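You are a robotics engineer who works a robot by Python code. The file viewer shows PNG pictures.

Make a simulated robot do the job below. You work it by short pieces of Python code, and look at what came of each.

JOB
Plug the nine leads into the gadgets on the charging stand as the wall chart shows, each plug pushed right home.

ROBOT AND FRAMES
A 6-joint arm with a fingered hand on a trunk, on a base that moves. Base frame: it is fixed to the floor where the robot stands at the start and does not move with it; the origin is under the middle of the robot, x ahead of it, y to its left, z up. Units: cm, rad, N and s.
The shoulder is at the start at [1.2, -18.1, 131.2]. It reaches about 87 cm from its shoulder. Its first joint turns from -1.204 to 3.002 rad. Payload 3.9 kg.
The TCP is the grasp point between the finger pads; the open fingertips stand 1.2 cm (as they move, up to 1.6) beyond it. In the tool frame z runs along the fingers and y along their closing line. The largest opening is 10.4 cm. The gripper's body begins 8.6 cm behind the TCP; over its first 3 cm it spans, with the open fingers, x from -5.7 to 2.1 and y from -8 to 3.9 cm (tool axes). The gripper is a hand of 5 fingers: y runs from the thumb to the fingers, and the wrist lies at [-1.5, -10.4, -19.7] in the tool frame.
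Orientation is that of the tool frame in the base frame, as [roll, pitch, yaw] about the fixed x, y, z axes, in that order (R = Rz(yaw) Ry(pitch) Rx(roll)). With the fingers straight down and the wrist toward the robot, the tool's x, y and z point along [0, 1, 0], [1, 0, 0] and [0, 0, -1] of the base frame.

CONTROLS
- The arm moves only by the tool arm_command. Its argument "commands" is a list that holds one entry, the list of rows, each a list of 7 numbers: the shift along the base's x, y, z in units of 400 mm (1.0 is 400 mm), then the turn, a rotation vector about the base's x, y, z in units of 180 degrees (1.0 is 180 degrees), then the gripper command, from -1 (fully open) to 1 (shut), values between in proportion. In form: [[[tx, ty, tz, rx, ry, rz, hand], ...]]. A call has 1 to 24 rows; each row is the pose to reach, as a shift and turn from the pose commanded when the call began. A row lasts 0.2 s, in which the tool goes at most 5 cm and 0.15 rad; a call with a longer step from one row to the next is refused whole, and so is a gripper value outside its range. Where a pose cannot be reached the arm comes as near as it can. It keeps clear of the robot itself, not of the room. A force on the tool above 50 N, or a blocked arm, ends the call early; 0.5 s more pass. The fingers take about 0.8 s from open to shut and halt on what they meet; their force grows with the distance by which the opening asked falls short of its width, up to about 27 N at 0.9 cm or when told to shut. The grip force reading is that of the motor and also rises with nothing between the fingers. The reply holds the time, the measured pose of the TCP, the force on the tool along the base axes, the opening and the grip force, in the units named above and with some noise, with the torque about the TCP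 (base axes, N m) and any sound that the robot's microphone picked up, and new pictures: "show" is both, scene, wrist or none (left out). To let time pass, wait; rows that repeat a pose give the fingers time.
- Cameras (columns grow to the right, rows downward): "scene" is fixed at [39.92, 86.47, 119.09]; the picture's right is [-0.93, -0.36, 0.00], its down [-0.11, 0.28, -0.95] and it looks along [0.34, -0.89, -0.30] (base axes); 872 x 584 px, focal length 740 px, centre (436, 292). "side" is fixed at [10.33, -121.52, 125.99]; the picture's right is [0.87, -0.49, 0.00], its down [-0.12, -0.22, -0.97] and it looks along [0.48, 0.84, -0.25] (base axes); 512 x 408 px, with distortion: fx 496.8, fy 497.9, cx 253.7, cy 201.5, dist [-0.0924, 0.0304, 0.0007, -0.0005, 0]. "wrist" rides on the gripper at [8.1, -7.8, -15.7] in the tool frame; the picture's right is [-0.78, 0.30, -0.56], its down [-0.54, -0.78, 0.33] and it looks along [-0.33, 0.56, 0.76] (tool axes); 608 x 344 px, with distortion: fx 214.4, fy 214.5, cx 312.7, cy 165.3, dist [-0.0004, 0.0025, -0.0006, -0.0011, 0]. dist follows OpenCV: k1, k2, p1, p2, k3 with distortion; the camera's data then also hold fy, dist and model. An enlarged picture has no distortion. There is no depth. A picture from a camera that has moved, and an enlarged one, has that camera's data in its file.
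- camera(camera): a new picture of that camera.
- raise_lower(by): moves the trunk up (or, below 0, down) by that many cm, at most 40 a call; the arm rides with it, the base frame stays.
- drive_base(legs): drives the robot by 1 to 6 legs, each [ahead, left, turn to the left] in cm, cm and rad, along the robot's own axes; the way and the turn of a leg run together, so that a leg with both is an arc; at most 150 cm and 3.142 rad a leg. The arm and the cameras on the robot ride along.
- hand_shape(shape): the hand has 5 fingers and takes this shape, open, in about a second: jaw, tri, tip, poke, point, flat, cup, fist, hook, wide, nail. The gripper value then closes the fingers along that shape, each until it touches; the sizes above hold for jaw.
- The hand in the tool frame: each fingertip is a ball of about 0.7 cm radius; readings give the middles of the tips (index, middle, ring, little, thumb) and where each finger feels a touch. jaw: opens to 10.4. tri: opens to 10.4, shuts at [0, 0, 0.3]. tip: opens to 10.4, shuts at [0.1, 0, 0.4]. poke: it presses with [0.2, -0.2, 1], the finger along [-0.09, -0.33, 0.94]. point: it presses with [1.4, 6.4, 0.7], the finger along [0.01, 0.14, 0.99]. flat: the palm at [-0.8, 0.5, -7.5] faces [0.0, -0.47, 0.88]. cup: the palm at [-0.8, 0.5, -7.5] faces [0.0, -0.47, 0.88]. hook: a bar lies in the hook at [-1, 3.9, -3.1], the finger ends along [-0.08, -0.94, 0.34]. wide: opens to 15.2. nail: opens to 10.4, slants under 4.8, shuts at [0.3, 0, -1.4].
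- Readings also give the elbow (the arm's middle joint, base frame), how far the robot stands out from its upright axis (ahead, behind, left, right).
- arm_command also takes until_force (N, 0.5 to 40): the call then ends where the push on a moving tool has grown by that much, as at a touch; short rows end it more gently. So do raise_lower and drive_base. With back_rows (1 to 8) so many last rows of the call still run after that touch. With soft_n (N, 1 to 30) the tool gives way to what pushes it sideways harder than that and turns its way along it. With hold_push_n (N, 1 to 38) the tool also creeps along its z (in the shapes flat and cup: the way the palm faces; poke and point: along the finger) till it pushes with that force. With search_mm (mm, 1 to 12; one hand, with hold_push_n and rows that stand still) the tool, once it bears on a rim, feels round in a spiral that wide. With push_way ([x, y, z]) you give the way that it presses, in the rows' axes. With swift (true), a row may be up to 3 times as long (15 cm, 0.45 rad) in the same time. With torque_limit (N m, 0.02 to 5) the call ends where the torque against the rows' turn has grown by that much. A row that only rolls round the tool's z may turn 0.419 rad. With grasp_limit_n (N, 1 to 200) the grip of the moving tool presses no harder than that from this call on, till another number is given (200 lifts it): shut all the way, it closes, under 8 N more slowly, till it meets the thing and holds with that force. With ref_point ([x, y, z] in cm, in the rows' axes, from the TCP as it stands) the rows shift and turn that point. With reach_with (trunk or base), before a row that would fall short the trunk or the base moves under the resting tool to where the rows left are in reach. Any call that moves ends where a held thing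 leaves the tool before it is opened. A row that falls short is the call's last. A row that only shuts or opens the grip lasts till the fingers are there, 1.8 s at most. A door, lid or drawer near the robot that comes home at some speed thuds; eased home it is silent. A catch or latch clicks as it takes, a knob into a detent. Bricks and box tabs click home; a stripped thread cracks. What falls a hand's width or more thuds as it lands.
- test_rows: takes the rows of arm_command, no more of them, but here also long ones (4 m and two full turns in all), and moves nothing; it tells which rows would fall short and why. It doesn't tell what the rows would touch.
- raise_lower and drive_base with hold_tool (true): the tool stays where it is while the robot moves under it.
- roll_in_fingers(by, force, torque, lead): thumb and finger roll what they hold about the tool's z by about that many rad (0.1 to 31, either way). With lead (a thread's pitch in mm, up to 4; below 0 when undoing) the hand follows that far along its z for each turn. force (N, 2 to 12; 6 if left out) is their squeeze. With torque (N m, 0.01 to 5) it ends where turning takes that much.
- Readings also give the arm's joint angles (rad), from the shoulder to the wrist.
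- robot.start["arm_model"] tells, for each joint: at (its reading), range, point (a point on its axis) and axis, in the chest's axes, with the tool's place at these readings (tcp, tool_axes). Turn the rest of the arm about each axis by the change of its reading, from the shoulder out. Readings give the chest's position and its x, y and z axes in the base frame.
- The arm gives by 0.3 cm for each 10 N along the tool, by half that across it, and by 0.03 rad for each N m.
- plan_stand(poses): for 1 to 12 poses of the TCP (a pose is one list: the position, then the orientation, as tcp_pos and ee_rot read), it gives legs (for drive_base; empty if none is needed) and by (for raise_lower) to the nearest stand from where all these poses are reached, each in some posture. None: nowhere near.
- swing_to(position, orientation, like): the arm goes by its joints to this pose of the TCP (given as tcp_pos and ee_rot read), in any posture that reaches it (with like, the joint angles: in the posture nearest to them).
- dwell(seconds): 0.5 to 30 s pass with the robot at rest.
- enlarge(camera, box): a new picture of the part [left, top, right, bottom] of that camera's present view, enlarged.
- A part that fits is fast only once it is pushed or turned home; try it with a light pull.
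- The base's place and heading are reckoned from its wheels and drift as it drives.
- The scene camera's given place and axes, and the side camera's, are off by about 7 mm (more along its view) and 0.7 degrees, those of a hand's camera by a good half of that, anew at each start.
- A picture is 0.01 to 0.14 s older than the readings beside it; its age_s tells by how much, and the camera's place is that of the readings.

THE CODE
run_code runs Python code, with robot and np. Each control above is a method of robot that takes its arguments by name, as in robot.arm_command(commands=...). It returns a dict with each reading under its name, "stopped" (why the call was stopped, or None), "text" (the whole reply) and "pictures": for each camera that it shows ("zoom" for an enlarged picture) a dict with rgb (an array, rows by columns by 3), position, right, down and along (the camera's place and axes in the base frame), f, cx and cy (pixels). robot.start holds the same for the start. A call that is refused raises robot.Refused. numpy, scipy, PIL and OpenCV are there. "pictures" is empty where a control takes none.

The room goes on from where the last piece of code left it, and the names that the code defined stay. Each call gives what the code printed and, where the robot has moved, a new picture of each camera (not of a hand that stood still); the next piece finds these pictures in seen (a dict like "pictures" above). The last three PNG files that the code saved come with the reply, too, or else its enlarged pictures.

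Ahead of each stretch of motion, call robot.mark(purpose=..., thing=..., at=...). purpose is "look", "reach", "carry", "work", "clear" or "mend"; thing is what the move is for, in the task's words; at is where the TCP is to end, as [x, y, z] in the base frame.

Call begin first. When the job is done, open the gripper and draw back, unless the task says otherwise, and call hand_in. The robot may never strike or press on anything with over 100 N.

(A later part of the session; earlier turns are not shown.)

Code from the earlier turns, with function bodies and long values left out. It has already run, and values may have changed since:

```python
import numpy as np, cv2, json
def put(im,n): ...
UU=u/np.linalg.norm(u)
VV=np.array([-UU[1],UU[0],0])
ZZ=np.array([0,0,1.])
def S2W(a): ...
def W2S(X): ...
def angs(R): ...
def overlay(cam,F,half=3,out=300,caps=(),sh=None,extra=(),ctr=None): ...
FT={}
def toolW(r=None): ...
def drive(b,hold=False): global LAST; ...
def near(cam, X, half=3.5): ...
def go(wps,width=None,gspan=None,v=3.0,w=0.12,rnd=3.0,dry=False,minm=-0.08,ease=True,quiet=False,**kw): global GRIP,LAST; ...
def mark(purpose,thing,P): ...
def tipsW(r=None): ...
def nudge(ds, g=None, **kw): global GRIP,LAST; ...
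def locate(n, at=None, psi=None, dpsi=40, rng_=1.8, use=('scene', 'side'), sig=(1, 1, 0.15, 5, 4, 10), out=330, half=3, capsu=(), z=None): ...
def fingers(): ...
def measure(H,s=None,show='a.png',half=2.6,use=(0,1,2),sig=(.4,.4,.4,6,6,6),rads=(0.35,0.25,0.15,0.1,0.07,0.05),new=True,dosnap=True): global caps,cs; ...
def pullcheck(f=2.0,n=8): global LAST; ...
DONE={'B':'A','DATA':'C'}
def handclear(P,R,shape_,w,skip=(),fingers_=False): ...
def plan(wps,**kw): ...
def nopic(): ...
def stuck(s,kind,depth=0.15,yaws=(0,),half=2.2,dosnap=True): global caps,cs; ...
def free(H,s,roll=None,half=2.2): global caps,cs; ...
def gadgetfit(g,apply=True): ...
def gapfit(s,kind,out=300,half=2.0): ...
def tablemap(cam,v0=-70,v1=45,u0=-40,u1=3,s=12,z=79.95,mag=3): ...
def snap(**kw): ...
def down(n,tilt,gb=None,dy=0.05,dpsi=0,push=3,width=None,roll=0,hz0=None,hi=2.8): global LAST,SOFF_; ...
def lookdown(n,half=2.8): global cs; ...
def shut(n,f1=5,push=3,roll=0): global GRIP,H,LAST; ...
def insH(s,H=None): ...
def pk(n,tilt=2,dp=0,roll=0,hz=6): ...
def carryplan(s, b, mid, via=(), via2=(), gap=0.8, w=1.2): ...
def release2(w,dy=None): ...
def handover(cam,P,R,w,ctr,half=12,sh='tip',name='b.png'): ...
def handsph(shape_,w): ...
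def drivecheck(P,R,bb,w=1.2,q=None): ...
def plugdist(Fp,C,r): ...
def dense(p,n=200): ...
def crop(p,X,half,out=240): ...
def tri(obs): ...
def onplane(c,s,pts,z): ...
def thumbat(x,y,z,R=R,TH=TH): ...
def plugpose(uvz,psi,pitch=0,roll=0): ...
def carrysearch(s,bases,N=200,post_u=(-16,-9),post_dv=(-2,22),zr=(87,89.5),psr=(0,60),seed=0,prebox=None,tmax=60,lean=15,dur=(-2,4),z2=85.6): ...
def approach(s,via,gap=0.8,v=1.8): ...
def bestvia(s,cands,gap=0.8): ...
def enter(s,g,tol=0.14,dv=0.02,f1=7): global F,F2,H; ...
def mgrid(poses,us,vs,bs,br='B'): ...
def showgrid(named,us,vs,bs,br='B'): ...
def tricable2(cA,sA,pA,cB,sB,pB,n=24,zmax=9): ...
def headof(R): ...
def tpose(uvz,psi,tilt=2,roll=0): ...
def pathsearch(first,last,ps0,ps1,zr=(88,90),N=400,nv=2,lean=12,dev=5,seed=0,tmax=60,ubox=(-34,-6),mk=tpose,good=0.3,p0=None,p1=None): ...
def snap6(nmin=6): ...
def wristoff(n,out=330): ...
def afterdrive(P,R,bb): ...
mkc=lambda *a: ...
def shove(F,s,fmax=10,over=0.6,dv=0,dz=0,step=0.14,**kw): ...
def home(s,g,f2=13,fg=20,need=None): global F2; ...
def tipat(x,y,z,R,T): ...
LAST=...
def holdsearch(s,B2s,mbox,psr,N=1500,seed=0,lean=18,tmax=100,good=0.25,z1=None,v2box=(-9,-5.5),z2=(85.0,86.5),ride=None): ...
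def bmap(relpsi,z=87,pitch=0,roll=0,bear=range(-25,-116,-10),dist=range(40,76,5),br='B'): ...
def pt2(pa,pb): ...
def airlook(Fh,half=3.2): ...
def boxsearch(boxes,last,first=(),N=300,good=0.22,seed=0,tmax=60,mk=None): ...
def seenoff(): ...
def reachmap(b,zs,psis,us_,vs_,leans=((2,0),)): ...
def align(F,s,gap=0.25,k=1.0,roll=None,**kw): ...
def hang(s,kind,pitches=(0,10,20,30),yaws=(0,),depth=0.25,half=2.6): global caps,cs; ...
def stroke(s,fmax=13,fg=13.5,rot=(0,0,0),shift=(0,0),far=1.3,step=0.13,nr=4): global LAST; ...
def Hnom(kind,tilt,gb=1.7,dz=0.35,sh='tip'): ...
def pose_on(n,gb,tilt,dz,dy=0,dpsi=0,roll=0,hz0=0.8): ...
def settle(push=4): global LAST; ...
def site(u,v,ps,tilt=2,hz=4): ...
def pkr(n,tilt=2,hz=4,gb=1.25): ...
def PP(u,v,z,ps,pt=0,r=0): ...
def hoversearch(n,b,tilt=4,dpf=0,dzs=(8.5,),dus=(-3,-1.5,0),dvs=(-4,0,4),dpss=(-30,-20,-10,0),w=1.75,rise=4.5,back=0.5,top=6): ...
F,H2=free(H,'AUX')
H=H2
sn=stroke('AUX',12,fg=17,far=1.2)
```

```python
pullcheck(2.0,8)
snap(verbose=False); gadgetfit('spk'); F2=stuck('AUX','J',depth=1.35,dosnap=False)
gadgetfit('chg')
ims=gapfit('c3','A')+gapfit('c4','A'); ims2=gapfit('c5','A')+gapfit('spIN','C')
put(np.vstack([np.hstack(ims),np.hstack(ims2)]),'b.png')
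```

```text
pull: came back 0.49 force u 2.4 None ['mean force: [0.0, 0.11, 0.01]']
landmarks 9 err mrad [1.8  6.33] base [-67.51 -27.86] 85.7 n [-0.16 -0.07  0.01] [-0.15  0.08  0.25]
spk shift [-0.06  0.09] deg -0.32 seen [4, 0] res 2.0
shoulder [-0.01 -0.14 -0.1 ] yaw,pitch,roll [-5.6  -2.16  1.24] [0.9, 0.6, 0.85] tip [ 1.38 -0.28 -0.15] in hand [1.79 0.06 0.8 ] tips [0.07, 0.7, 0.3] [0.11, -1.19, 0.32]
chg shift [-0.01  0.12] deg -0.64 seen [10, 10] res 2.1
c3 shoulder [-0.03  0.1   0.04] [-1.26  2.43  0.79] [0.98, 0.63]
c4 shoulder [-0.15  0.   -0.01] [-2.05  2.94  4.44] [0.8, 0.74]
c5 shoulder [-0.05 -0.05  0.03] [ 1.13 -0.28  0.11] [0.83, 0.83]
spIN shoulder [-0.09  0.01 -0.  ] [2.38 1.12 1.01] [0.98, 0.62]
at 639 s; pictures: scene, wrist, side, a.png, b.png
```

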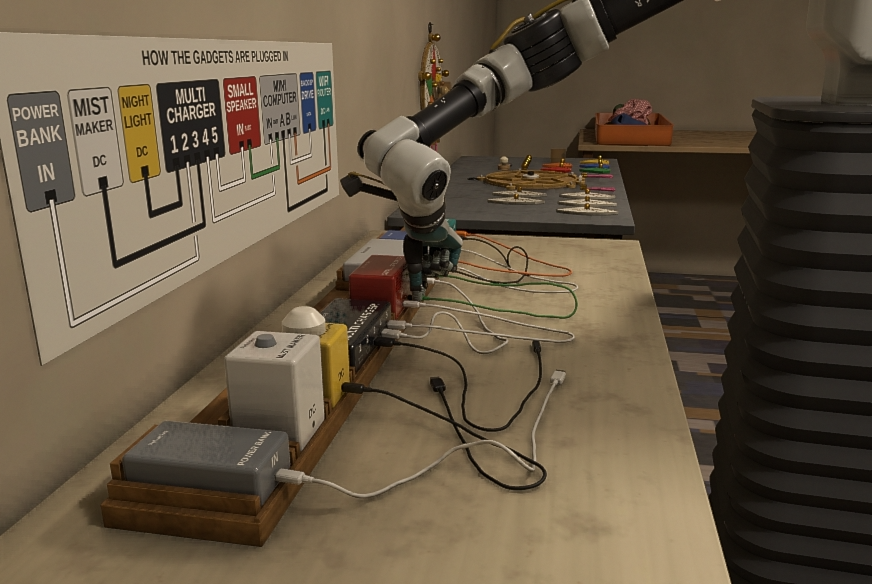

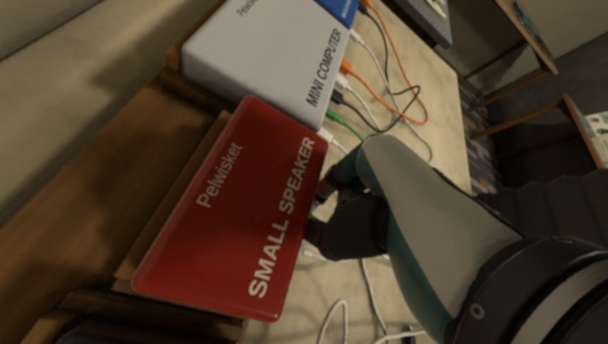

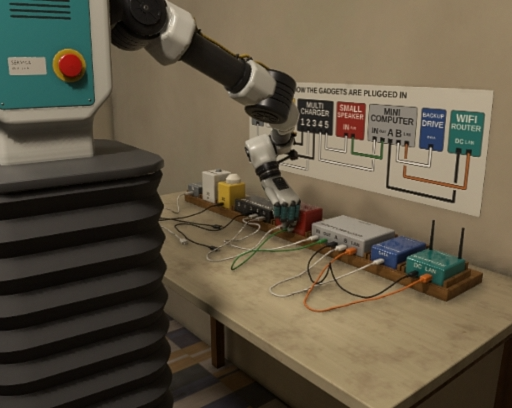

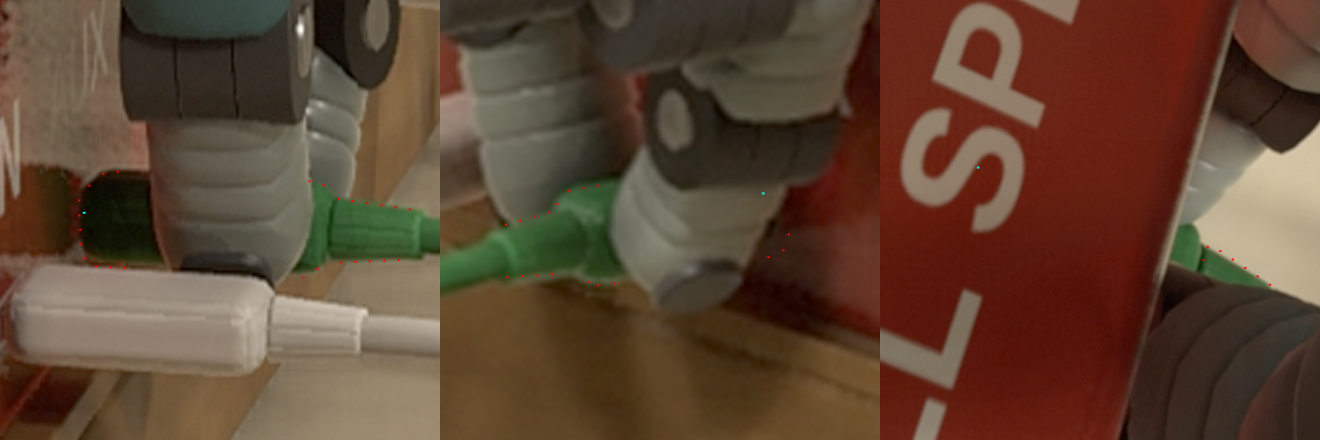

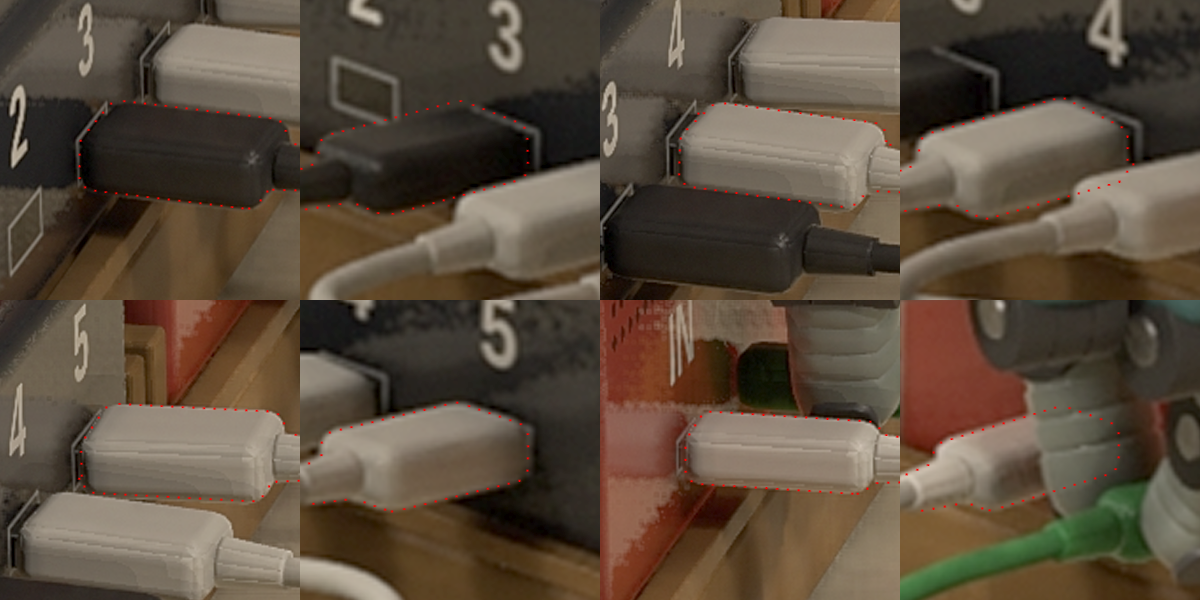

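```python
ims=locate('k2A',dpsi=15,rng_=1.0)+locate('w1A',dpsi=15,rng_=1.0)
Ha=Hnom('A',2)
named={'k2A':pk('k2A',2),'w1A':pk('w1A',2),'c1':insH('c1',Ha),'c2':insH('c2',Ha),'c4':insH('c4',Hnom('A',2,3.3))}
Gs=showgrid(named,[-63,-66,-70],list(range(-8,24,3)),[64,69,73,77,82])
put(np.hstack(ims),'a.png')
```

```text
k2A [-8.8   3.41 80.13] [-67.24  -0.08  -1.2 ] [0.93, 0.77] 18.7
w1A [-24.23  -1.59  80.13] [-100.     -0.06   -0.49] [0.96, 0.82] 14.6
v          -8    -5    -2     1     4     7    10    13    16    19    22
-63  64 k2A       .     .     .  0.02  0.06  0.11  0.17  0.25  0.31  0.36  0.38
-63  64 w1A    0.41  0.48  0.54  0.54  0.33     .     .     .     .     .     .
-63  64 c1        .     .     .     .  0.01  0.08  0.14  0.23  0.34  0.44  0.28
-63  64 c2        .     .     .  0.01  0.08  0.15  0.23  0.34  0.44  0.26     .
-63  64 c4        .  0.01  0.06  0.14  0.24  0.35  0.44     .     .     .     .
-63  69 k2A    0.01  0.03  0.06  0.11  0.17  0.25  0.31  0.36  0.37  0.15     .
-63  69 w1A    0.54  0.61  0.45  0.08     .     .     .     .     .     .     .
-63  69 c1        .     .     .  0.04  0.10  0.18  0.28  0.38  0.36     .     .
-63  69 c2        .     .  0.04  0.10  0.18  0.28  0.38  0.34     .     .     .
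-63  69 c4     0.03  0.09  0.18  0.29  0.39  0.17     .     .     .     .     .
-63  73 k2A    0.06  0.09  0.14  0.21  0.29  0.34  0.39  0.25     .     .     .
-63  73 w1A    0.62  0.42     .     .     .     .     .     .     .     .     .
-63  73 c1        .  0.02  0.05  0.11  0.19  0.29  0.39  0.23     .     .     .
-63  73 c2     0.02  0.05  0.11  0.19  0.30  0.40  0.20     .     .     .     .
-63  73 c4     0.11  0.20  0.30  0.41     .     .     .     .     .     .     .
-63  77 k2A    0.12  0.17  0.24  0.31  0.37  0.38  0.10     .     .     .     .
-63  77 w1A    0.39     .     .     .     .     .     .     .     .     .     .
-63  77 c1     0.03  0.07  0.13  0.21  0.31  0.41     .     .     .     .     .
-63  77 c2     0.07  0.13  0.21  0.31  0.41     .     .     .     .     .     .
-63  77 c4     0.22  0.32  0.37     .     .     .     .     .     .     .     .
-63  82 k2A    0.22  0.30  0.35  0.41  0.22     .     .     .     .     .     .
-63  82 w1A       .     .     .     .     .     .     .     .     .     .     .
-63  82 c1     0.10  0.17  0.26  0.36  0.29     .     .     .     .     .     .
-63  82 c2     0.17  0.27  0.36  0.27     .     .     .     .     .     .     .
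-63  82 c4     0.37  0.08     .     .     .     .     .     .     .     .     .
-66  64 k2A       .     .     .  0.02  0.04  0.08  0.12  0.18  0.24  0.29  0.27
-66  64 w1A    0.37  0.44  0.50  0.56  0.42     .     .     .     .     .     .
-66  64 c1        .     .     .     .     .  0.04  0.13  0.23  0.32  0.43  0.49
-66  64 c2        .     .     .     .  0.04  0.14  0.24  0.33  0.43  0.48  0.25
-66  64 c4        .     .  0.09  0.16  0.24  0.34  0.44  0.35     .     .     .
-66  69 k2A       .     .  0.05  0.08  0.13  0.18  0.25  0.31  0.32  0.31  0.29
-66  69 w1A    0.51  0.57  0.51  0.19     .     .     .     .     .     .     .
-66  69 c1        .     .     .  0.02  0.12  0.19  0.27  0.38  0.47  0.28     .
-66  69 c2        .     .  0.03  0.13  0.19  0.28  0.38  0.47  0.26     .     .
-66  69 c4     0.07  0.12  0.19  0.29  0.39  0.41     .     .     .     .     .
-66  73 k2A       .  0.01  0.11  0.16  0.22  0.29  0.32  0.33  0.32  0.18  0.00
-66  73 w1A    0.61  0.47  0.03     .     .     .     .     .     .     .     .
-66  73 c1        .     .  0.06  0.14  0.20  0.29  0.39  0.43  0.06     .     .
-66  73 c2        .  0.07  0.14  0.21  0.29  0.40  0.42     .     .     .     .
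-66  73 c4     0.13  0.21  0.31  0.41  0.29     .     .     .     .     .     .
-66  77 k2A       .  0.07  0.17  0.23  0.28  0.32  0.34  0.23     .     .     .
-66  77 w1A    0.43     .     .     .     .     .     .     .     .     .     .
-66  77 c1        .  0.10  0.15  0.22  0.31  0.41  0.34     .     .     .     .
-66  77 c2     0.10  0.15  0.22  0.31  0.41  0.32     .     .     .     .     .
-66  77 c4     0.22  0.32  0.42  0.13     .     .     .     .     .     .     .
-66  82 k2A    0.02  0.13  0.21  0.27  0.31  0.25     .     .     .     .     .
-66  82 w1A       .     .     .     .     .     .     .     .     .     .     .
-66  82 c1     0.14  0.19  0.26  0.36  0.43  0.05     .     .     .     .     .
-66  82 c2     0.19  0.27  0.37  0.42     .     .     .     .     .     .     .
-66  82 c4     0.37  0.32     .     .     .     .     .     .     .     .     .
-70  64 k2A       .     .     .     .     .     .     .     .     .     .     .
-70  64 w1A    0.32  0.38  0.43  0.48  0.54  0.30     .     .     .     .     .
-70  64 c1        .     .     .     .     .     .  0.00  0.10  0.19  0.28  0.37
-70  64 c2        .     .     .     .     .  0.01  0.10  0.20  0.29  0.38  0.43
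-70  64 c4        .     .     .  0.08  0.17  0.27  0.36  0.45  0.44  0.27  0.00
-70  69 k2A       .     .     .     .     .     .     .     .     .     .     .
-70  69 w1A    0.45  0.50  0.55  0.39     .     .     .     .     .     .     .
-70  69 c1        .     .     .     .     .  0.09  0.20  0.30  0.40  0.45  0.40
-70  69 c2        .     .     .     .  0.10  0.20  0.31  0.41  0.45  0.39  0.22
-70  69 c4        .  0.07  0.17  0.27  0.37  0.48  0.43  0.20     .     .     .
-70  73 k2A       .     .     .     .     .     .     .     .     .     .     .
-70  73 w1A    0.54  0.57  0.29     .     .     .     .     .     .     .     .
-70  73 c1        .     .     .  0.03  0.14  0.25  0.37  0.44  0.45  0.28     .
-70  73 c2        .     .  0.03  0.15  0.26  0.37  0.44  0.44  0.27     .     .
-70  73 c4     0.11  0.22  0.30  0.39  0.49  0.32     .     .     .     .     .
-70  77 k2A       .     .     .     .     .     .     .     .     .     .     .
-70  77 w1A    0.51  0.16     .     .     .     .     .     .     .     .     .
-70  77 c1        .     .  0.06  0.19  0.31  0.39  0.42  0.37  0.13     .     .
-70  77 c2        .  0.07  0.19  0.31  0.40  0.43  0.36  0.10     .     .     .
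-70  77 c4     0.24  0.32  0.42  0.44  0.18     .     .     .     .     .     .
-70  82 k2A       .     .     .     .     .     .  0.01  0.02  0.00     .     .
-70  82 w1A       .     .     .     .     .     .     .     .     .     .     .
-70  82 c1        .  0.12  0.23  0.31  0.36  0.40  0.21     .     .     .     .
-70  82 c2     0.13  0.24  0.31  0.36  0.40  0.19     .     .     .     .     .
-70  82 c4     0.37  0.46  0.29     .     .     .     .     .     .     .     .
at 639 s; pictures: a.png
```

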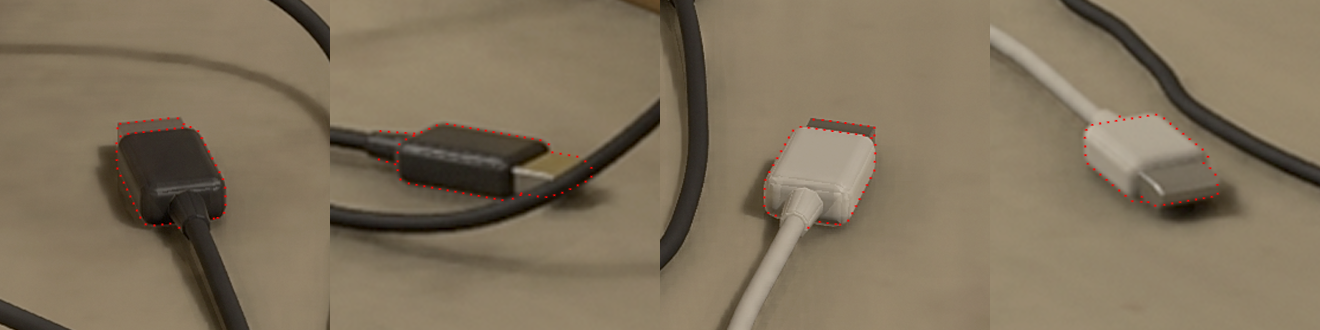

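```python
mark('clear','green lead in speaker AUX',toolW()[0]+ZZ*5-UU*2)
release2(1.55); DONE['AUX']='J'
out,bb=hoversearch('k2A',(-65,5.5,76),2,0,dzs=(8.5,),dus=(-3,-1.5,0),dvs=(-4,0,4),dpss=(0,15,30),w=2.4,rise=3,back=0.4)
nopic()
```

```text
tcp [ -2.29 -18.3   84.3 ] force u,v,z [ 0.74 -0.5   0.6 ] width 1.47 grip 0.1 None ['touch: [-, -, -, -, [-0.08, -2.38, 0.41]]']
tips [-0.02, 1.51, 0.39] [0.04, -1.63, 0.29]
0.29 (8.5, 0, 0, 0) [-12.69 -18.96  88.98]    drive clear (6.49, 18, [-9.9, 1.0, 89.0]) | mid [-10.9, -7.0, 89.0] end [-9.5, 5.0, 89.0]
0.31 (8.5, -1.5, 0, 0) [-14.17 -19.21  88.98]    drive clear (7.68, 18, [-11.4, 1.0, 89.0]) | mid [-12.4, -7.1, 89.0] end [-11.0, 5.0, 89.0]
0.32 (8.5, 0, 0, 15) [-13.04 -19.25  88.98]    drive clear (7.03, 18, [-10.3, 0.8, 89.0]) | mid [-11.3, -7.2, 89.0] end [-9.9, 4.8, 89.0]
0.33 (8.5, -1.5, 0, 15) [-14.52 -19.5   88.98]    drive clear (8.58, 18, [-11.9, -0.3, 89.0]) | mid [-12.7, -7.3, 89.0] end [-11.4, 4.8, 89.0]
0.29 (8.5, -3, 0, 15) [-16.   -19.76  88.98]    drive clear (9.0, -1, [-16.0, -19.8, 89.0]) | mid [-14.2, -7.5, 89.0] end [-12.9, 4.8, 89.0]
0.26 (8.5, -3, 4, 0) [-16.33 -15.52  88.98]    drive clear (9.0, -1, [-16.3, -15.5, 89.0]) | mid [-14.2, -3.2, 89.0] end [-12.5, 9.0, 89.0]
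at 641 s; pictures: scene, wrist, side, z.png
```

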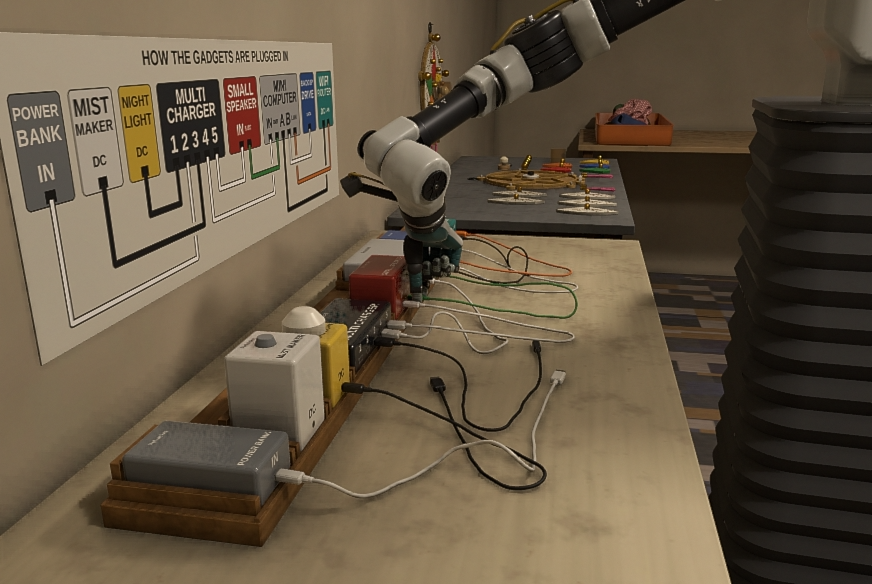

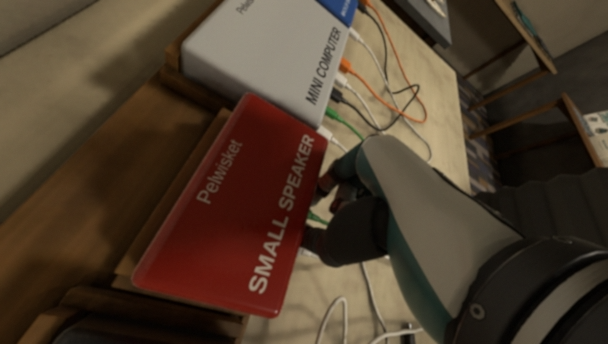

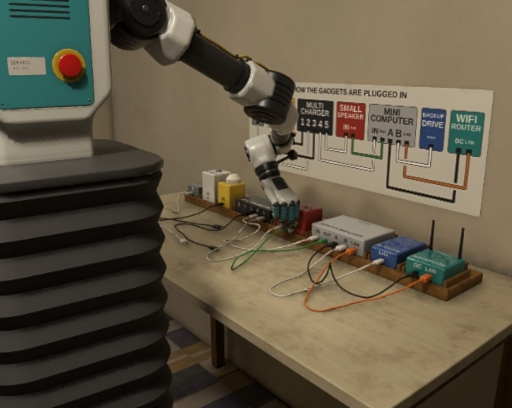

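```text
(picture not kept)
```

```python
P0_,R0_=toolW(); tgt=out[0][6][-1]
wps=[(P0_+ZZ*1.0-VV*0.25-UU*0.15,R0_),(P0_+ZZ*3.4-VV*0.3-UU*2.2,R0_),tgt]
m,ac,hc=plan(wps,w=1.6,rnd=1.5); assert m>0.15
mark('reach','USB plug of the night light lead',pk('k2A',2)[1][0])
go(wps,v=2.0,w=0.13,rnd=1.5,quiet=True,width=2.4,gspan=(1.6,2.8)); assert not LAST['stopped']
drive(bb); snap()
ims=locate('k2A',dpsi=10,rng_=0.8); Fw,im=wristoff('k2A'); print('seenoff',W2S(seenoff())-W2S(np.zeros(3)))
put(np.hstack(ims+[im]),'a.png')
```

```text
rows 12 margin 0.32 at 6 arm clear 11.9 hand clear (0.39, 24, [0.0, -1.6, 0.3]) at 0 end q [-0.61  1.3   1.12 -1.31  1.54  0.31]
   off target [0.05 0.06 0.07] [-0.49  0.1   0.38]
{'clock': 647.1, 'stopped': None, 'tcp_pos': [70.85, 5.56, 89.26], 'ft_force': [0.4, 0.3, -0.3], 'moment': [0.01, 0.0, -0.01], 'gripper_width': 2.47, 'finger_force': 0.0, 'joint angles': [-0.637, 1.323, 0.0, 1.133, -1.286, 1.525, 0.318]} tips [0.0, 1.92, 0.38] [-0.09, -1.94, 0.23]
base [-64.71   5.3 ] 75.7
landmarks 3 err mrad [0.12 0.15] base [-64.38   5.13] 75.6 n [ 0.02 -0.01 -0.03] [ 0. -0.  0.]
k2A [-8.79  3.32 80.13] [-67.13   0.13  -0.99] [0.94, 0.75] 19.6
  wrist sees k2A off [ 0.04 -0.08 -0.  ] -0.1 [0.82]
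seenoff [ 0.11 -0.09  0.04]
at 647 s; pictures: scene, wrist, side, a.png
```

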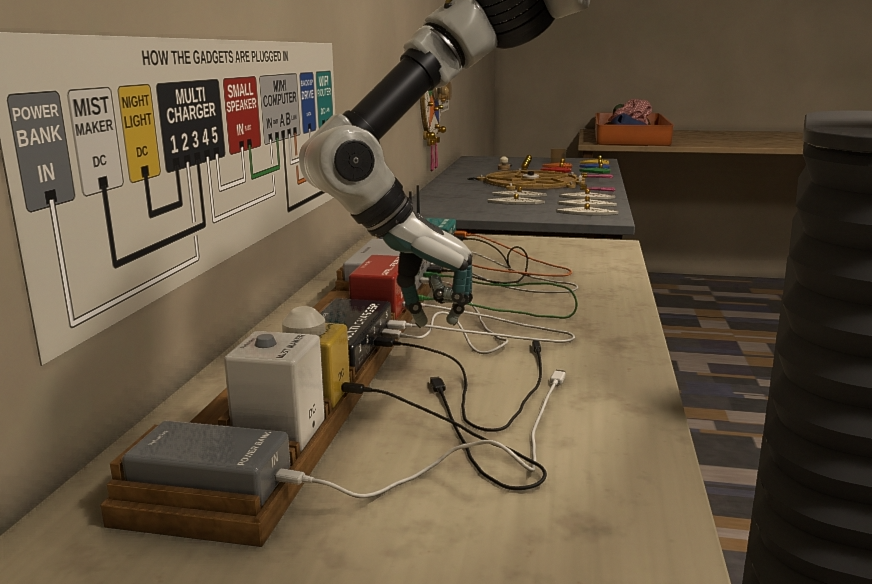

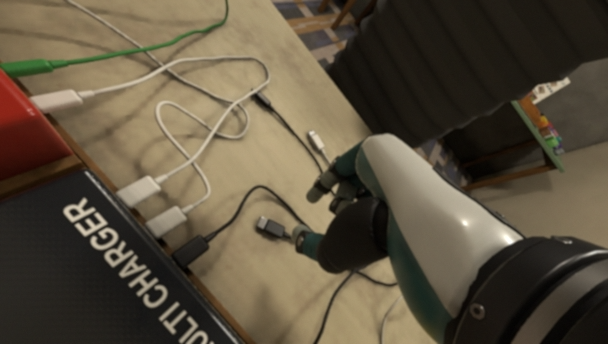

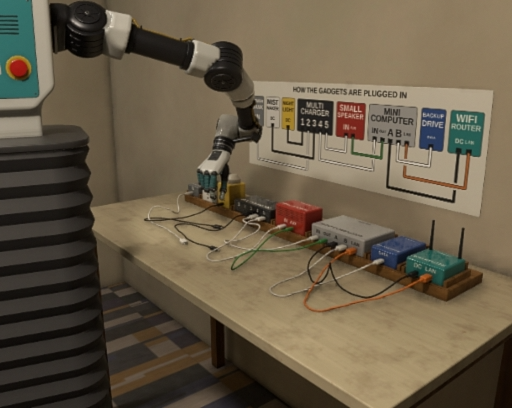

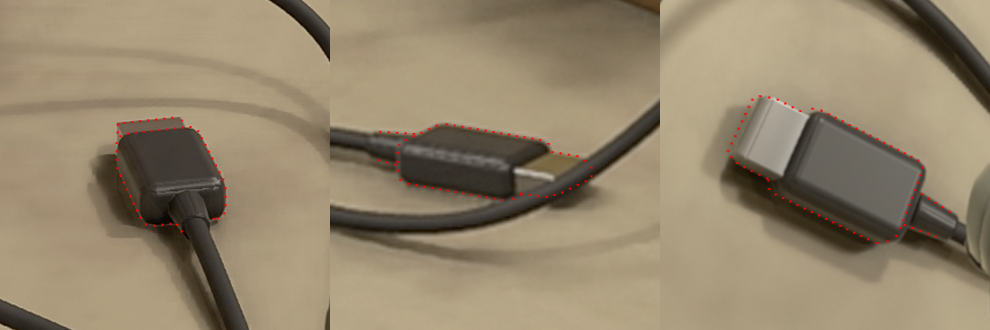

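```python
w=[pose_on('k2A',1.7,2,3.0,-0.1,0,-1),pose_on('k2A',1.7,2,0.15,-0.1,0,-1)]
m,ac,hc=plan(w,w=2.4,rnd=1.0); assert m>0.1 and ac>1.5 and hc>0.5
go(w,v=1.3,w=0.1,rnd=1.0,quiet=True); assert not LAST['stopped']
snap(verbose=False); SOFF_=seenoff(); settle(4)
snap(verbose=False)
X=FT['k2A']['t']-FT['k2A']['R'][:,0]*1.2; caps=fingers()
put(np.hstack([overlay(near(k,X,3.5),FT['k2A'],2.9,440,caps=caps) for k in('scene','side','wrist')]),'a.png')
T=tipsW()[[0,4]]+seenoff(); print((T-FT['k2A']['t'])@FT['k2A']['R'])
```

```text
rows 6 margin 0.3 at 4 arm clear 2.5 hand clear (1.62, 4, [-1.2, -10.1, -13.3]) at 5 end q [-0.17  0.98  0.8  -1.81  1.7   0.18]
   off target [ 0.14 -0.06  0.04] [-0.02  0.12  0.12]
few landmarks ['t_chg1']
   press [-0.2, -0.5, 5.8] tips over table [0.76 0.79] touch [None, None, None, None, [0.4, -2.24, 1.26]] width 2.39
few landmarks ['t_chg1']
[[-1.73 -1.68  0.44]
 [-1.68  2.19  0.53]]
at 651 s; pictures: scene, wrist, side, a.png
```

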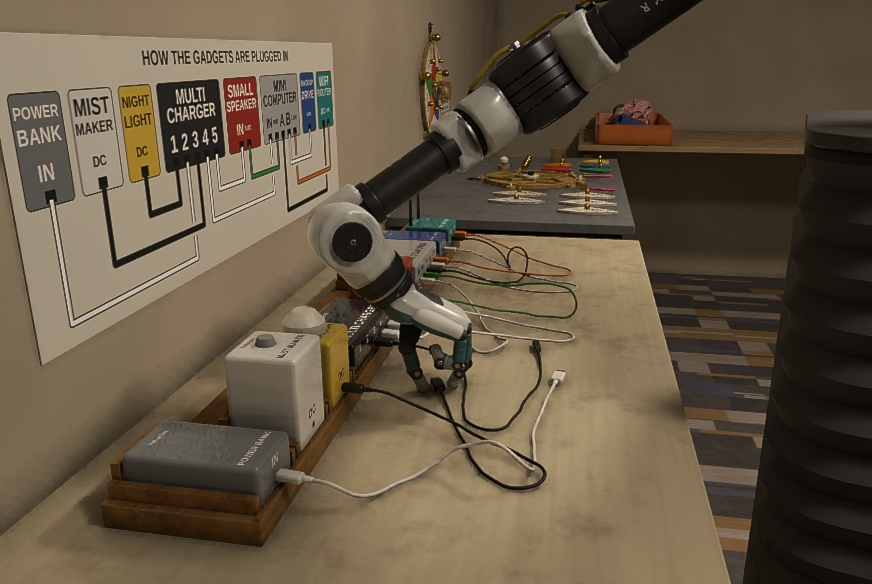

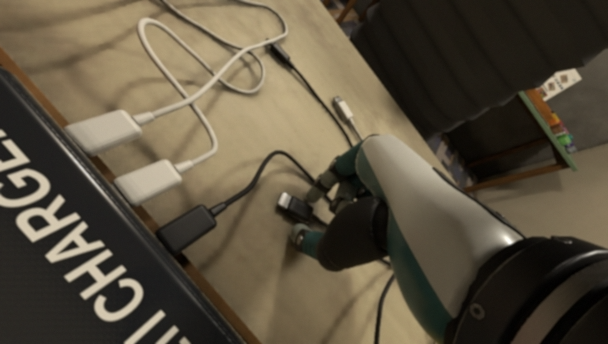

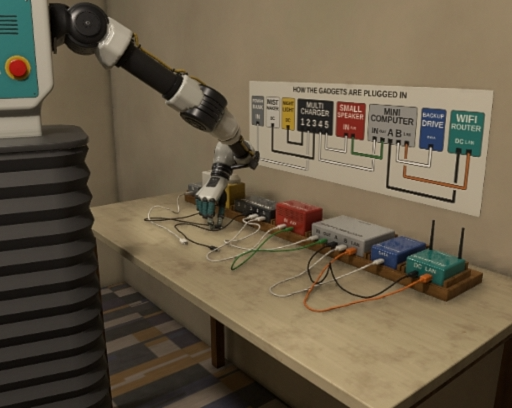

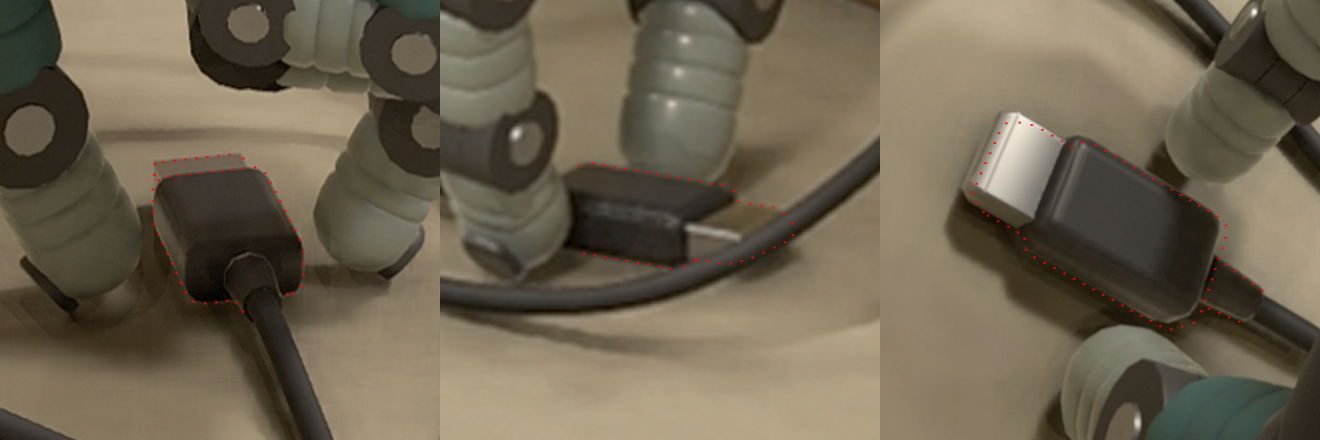

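```python
shut('k2A',8,3)
print(LAST['finger_force'])
mark('carry','night light lead USB plug to charger 1',S2W([-3,6.2,84.4]))
nudge([ZZ*0.3,ZZ*0.8,ZZ*1.4,ZZ*2.0],grasp_limit_n=11)
F,H2=measure(H); print(LAST['finger_force'],LAST['fingertips'][0],LAST['fingertips'][4],angs(np.diag([1,-1,-1.])@H2['R']))
```

```text
shut: width 1.24 tips [0.03 1.21 0.4 ] [ 0.01 -1.42  0.35] over table [0.8 0.8] touch [[0.13, 0.85, 0.42], None, None, None, [0.08, -1.03, 0.52]] in hand [ 1.68 -0.06  0.78]
8.3
tcp [-9.43  4.95 82.89] force u,v,z [ 0.09 -0.11  0.6 ] width 1.24 grip 11.1 None ['touch: [[0.14, 0.68, 0.38], -, -, -, [-0.01, -0.92, 0.25]]']
few landmarks ['t_chg1']
plug [-8.68  3.21 82.13] yaw,pitch,roll [-67.59   0.22  -0.43] q [0.92, 0.87, 0.95] | in hand [1.87 0.01 0.8 ] moved [0.19 0.08 0.02] [ 0.4  -0.09 -0.47]
11.1 [0.03, 1.21, 0.4] [0.01, -1.42, 0.35] [-0.59 -1.8   0.44]
at 653 s; pictures: scene, wrist, side, a.png
```

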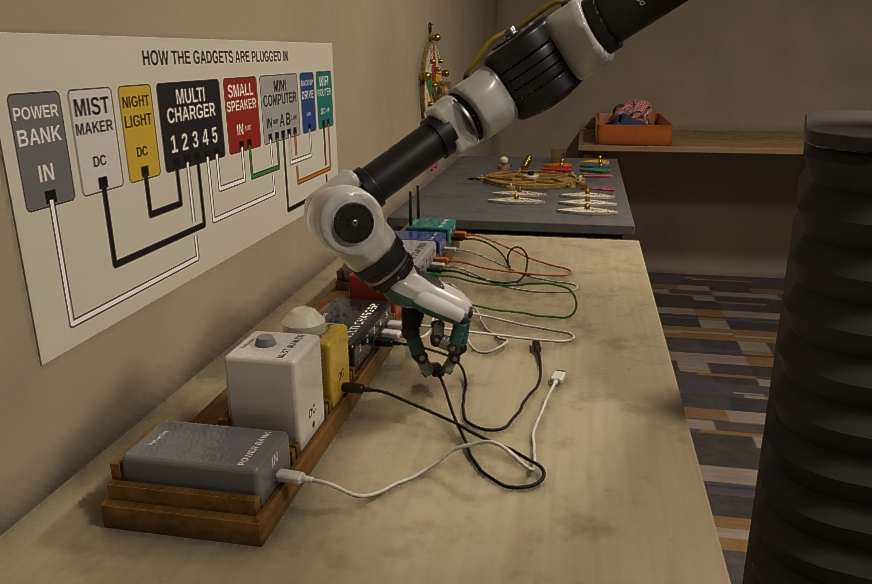

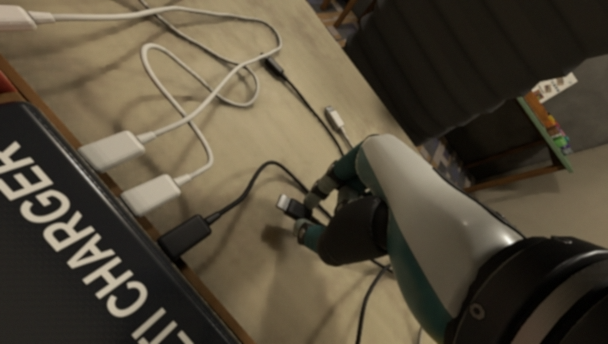

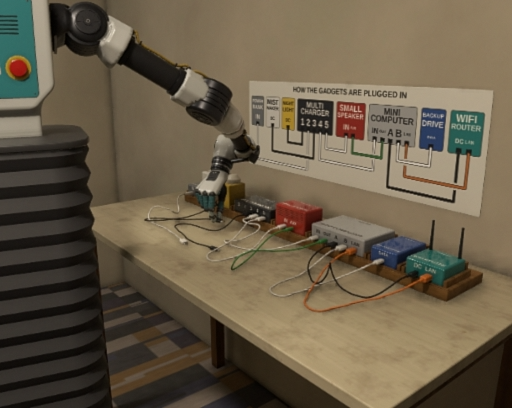

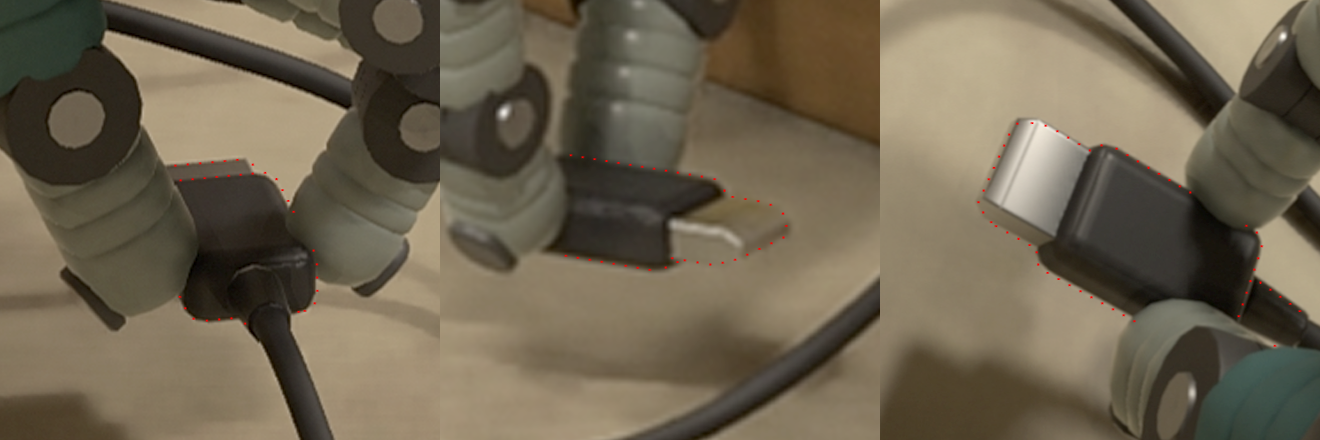

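```python
H=H2; gadgetfit('chg')
approach('c1',[((-7.2,5.0,84.2),-38),((-4.2,6.2,84.0),-4)],gap=0.9)
F,H2=free(H,'c1')
```

```text
chg shift [-0.    0.12] deg -0.63 seen [9, 11] res 2.5
   rows 13 margin 0.21 at 6 arm clear 4.7 hand clear (2.53, 3, [0.4, -3.0, -6.3]) at 12 end q [-0.25  1.08  1.21 -2.33  1.71 -0.55]
   off target [-0.    0.11 -0.01] [-0.15 -0.02 -0.31]
landmarks 7 err mrad [0.14 0.35] base [-64.42   5.16] 75.6 n [-0.01  0.04  0.03] [-0.07 -0.08  0.  ]
TIP u,v,z [-0.97  0.08  0.1 ] yaw,pitch,roll [-0.27  0.26  0.42] q [0.93, 0.65, 0.89] | in hand [1.93 0.04 0.73] [-0.68 -1.44  0.9 ]
at 657 s; pictures: scene, wrist, side, a.png
```

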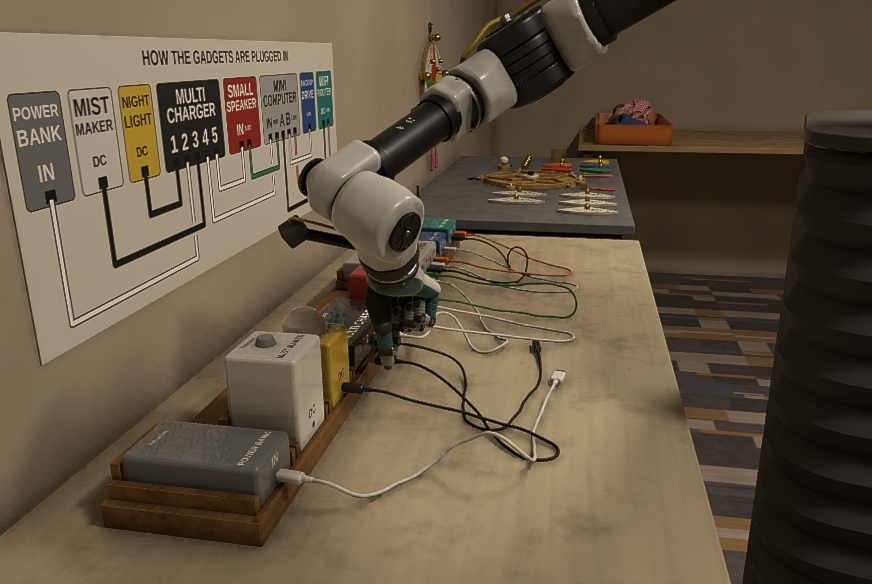

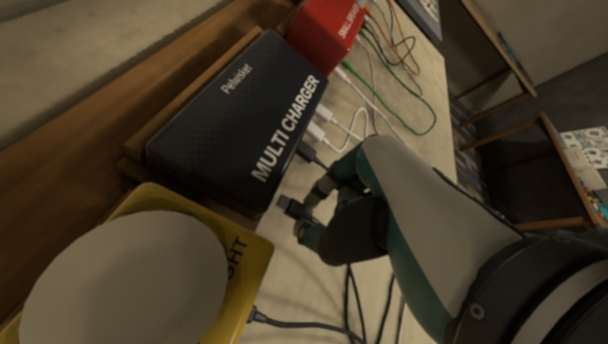

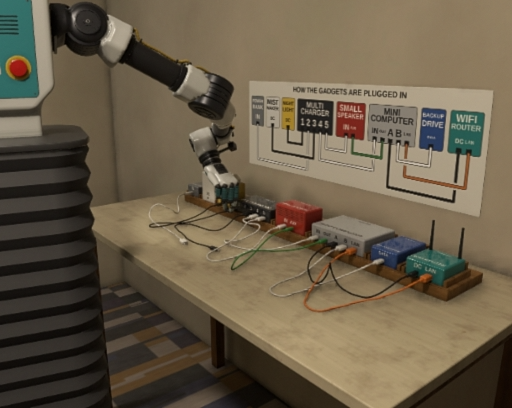

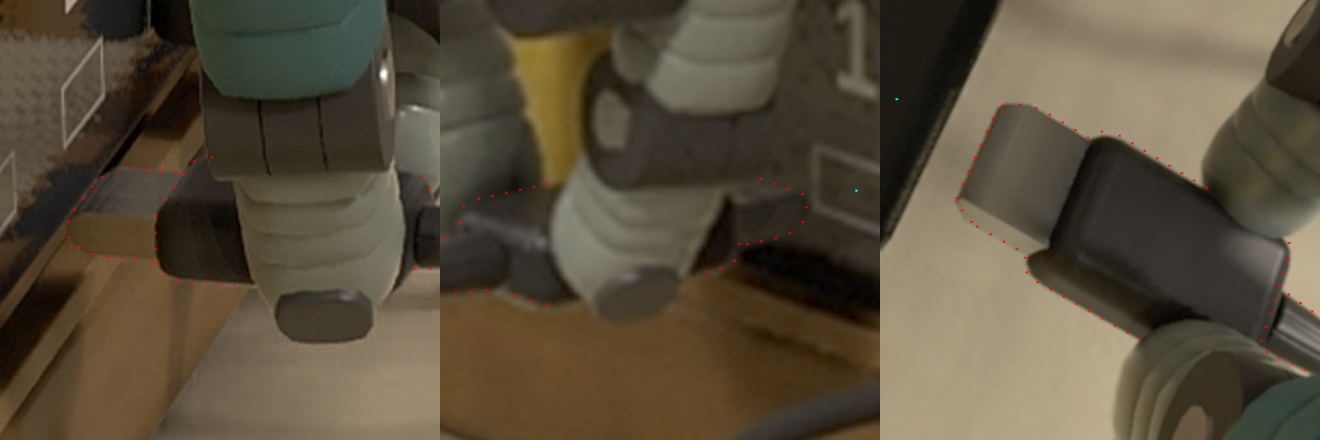

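```python
H=H2
print(handclear(*insH('c1')[1],'tip',1.2))
mark('work','USB plug into charger 1',insH('c1')[1][0]-UU*0.4)
align(F,'c1',0.28,0.5)
F,H2=free(H,'c1')
```

```text
(0.59, 5, [0.0, -2.2, -1.6])
   off target [-0.05 -0.09 -0.2 ] [ 0.55 -0.04 -0.13]
landmarks 7 err mrad [0.12 0.35] base [-64.44   5.21] 75.6 n [0.01 0.05 0.01] [-0.1  -0.07  0.01]
TIP u,v,z [-0.27  0.05 -0.06] yaw,pitch,roll [-0.32  0.25  0.49] q [0.96, 0.66, 0.94] | in hand [1.9  0.02 0.72] [-0.65 -1.49  0.95]
at 657 s; pictures: scene, wrist, side, a.png
```

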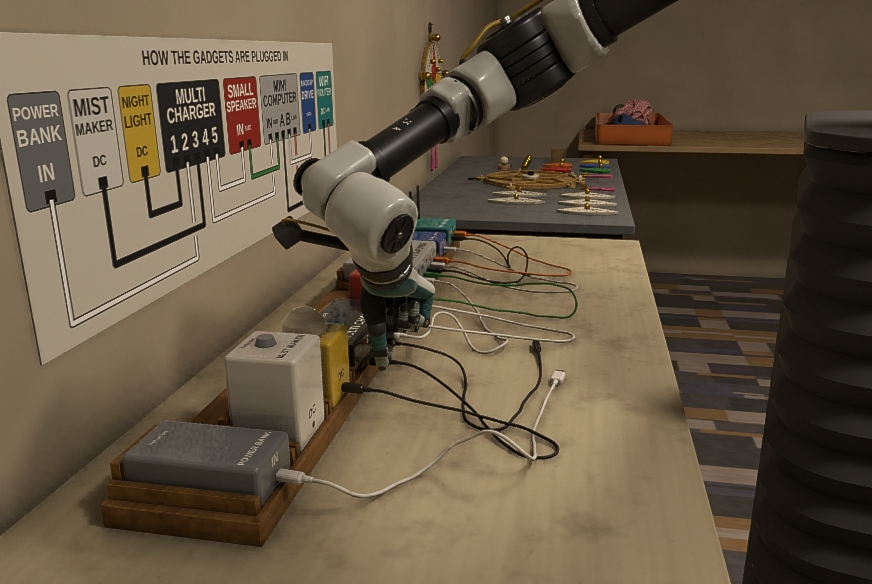

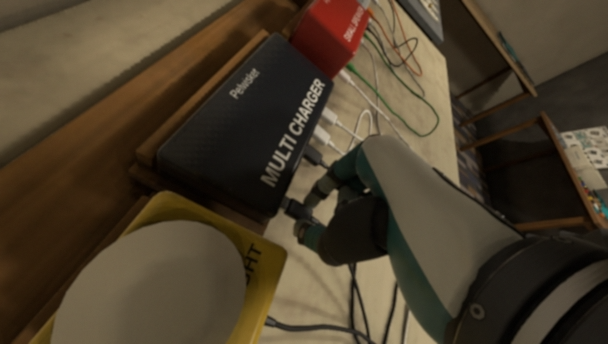

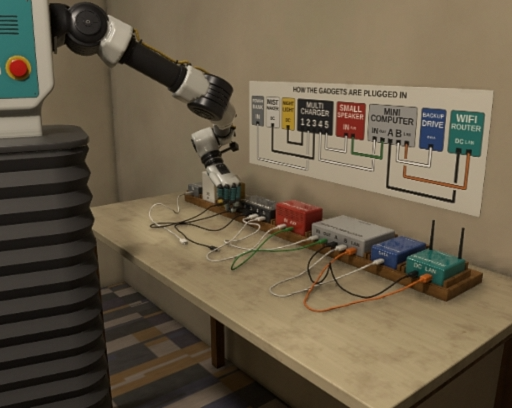

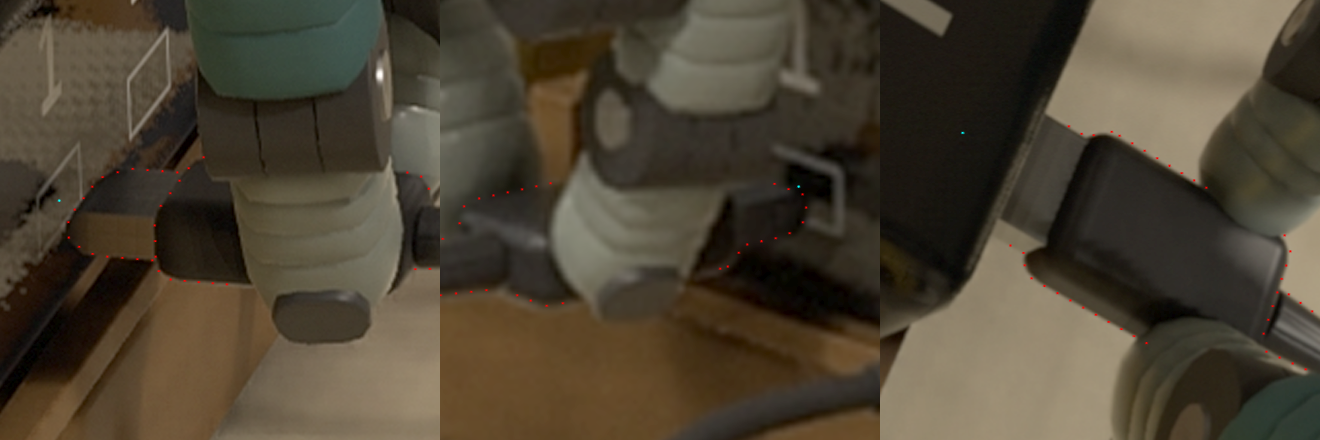

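```python
H=H2
sn=shove(F,'c1',fmax=6.5,over=0.3); print('snap',sn)
snap(); gadgetfit('chg')
F2=stuck('c1','A',depth=0.5,dosnap=False)
```

```text
tcp [-2.3   6.13 84.37] force u,v,z [-2.79 -1.36 -0.3 ] width 1.26 grip 11.0 stopped in row 10: the force on the tool changed by as much as was asked; the commanded pose now lies on the row's line, as far along as the tool got ['touch: [[0.04, 0.81, 0.27], -, -, -, [-0.1, -0.83, 0.33]]']
tool from home u,v,z [-0.41 -0.01  0.19]
snap False
landmarks 7 err mrad [0.16 0.29] base [-64.44   5.22] 75.6 n [ 0.02  0.02 -0.01] [0.01 0.01 0.05]
chg shift [-0.01  0.12] deg -0.56 seen [1, 9] res 1.2
shoulder [-0.57  0.02  0.03] yaw,pitch,roll [ 1.94 -0.84  0.44] [0.97, 0.54, 0.98] tip [0.35 0.05 0.01] in hand [ 1.77 -0.    0.77] tips [0.03, 1.21, 0.4] [-0.11, -1.41, 0.31]
at 660 s; pictures: scene, wrist, side, a.png
```

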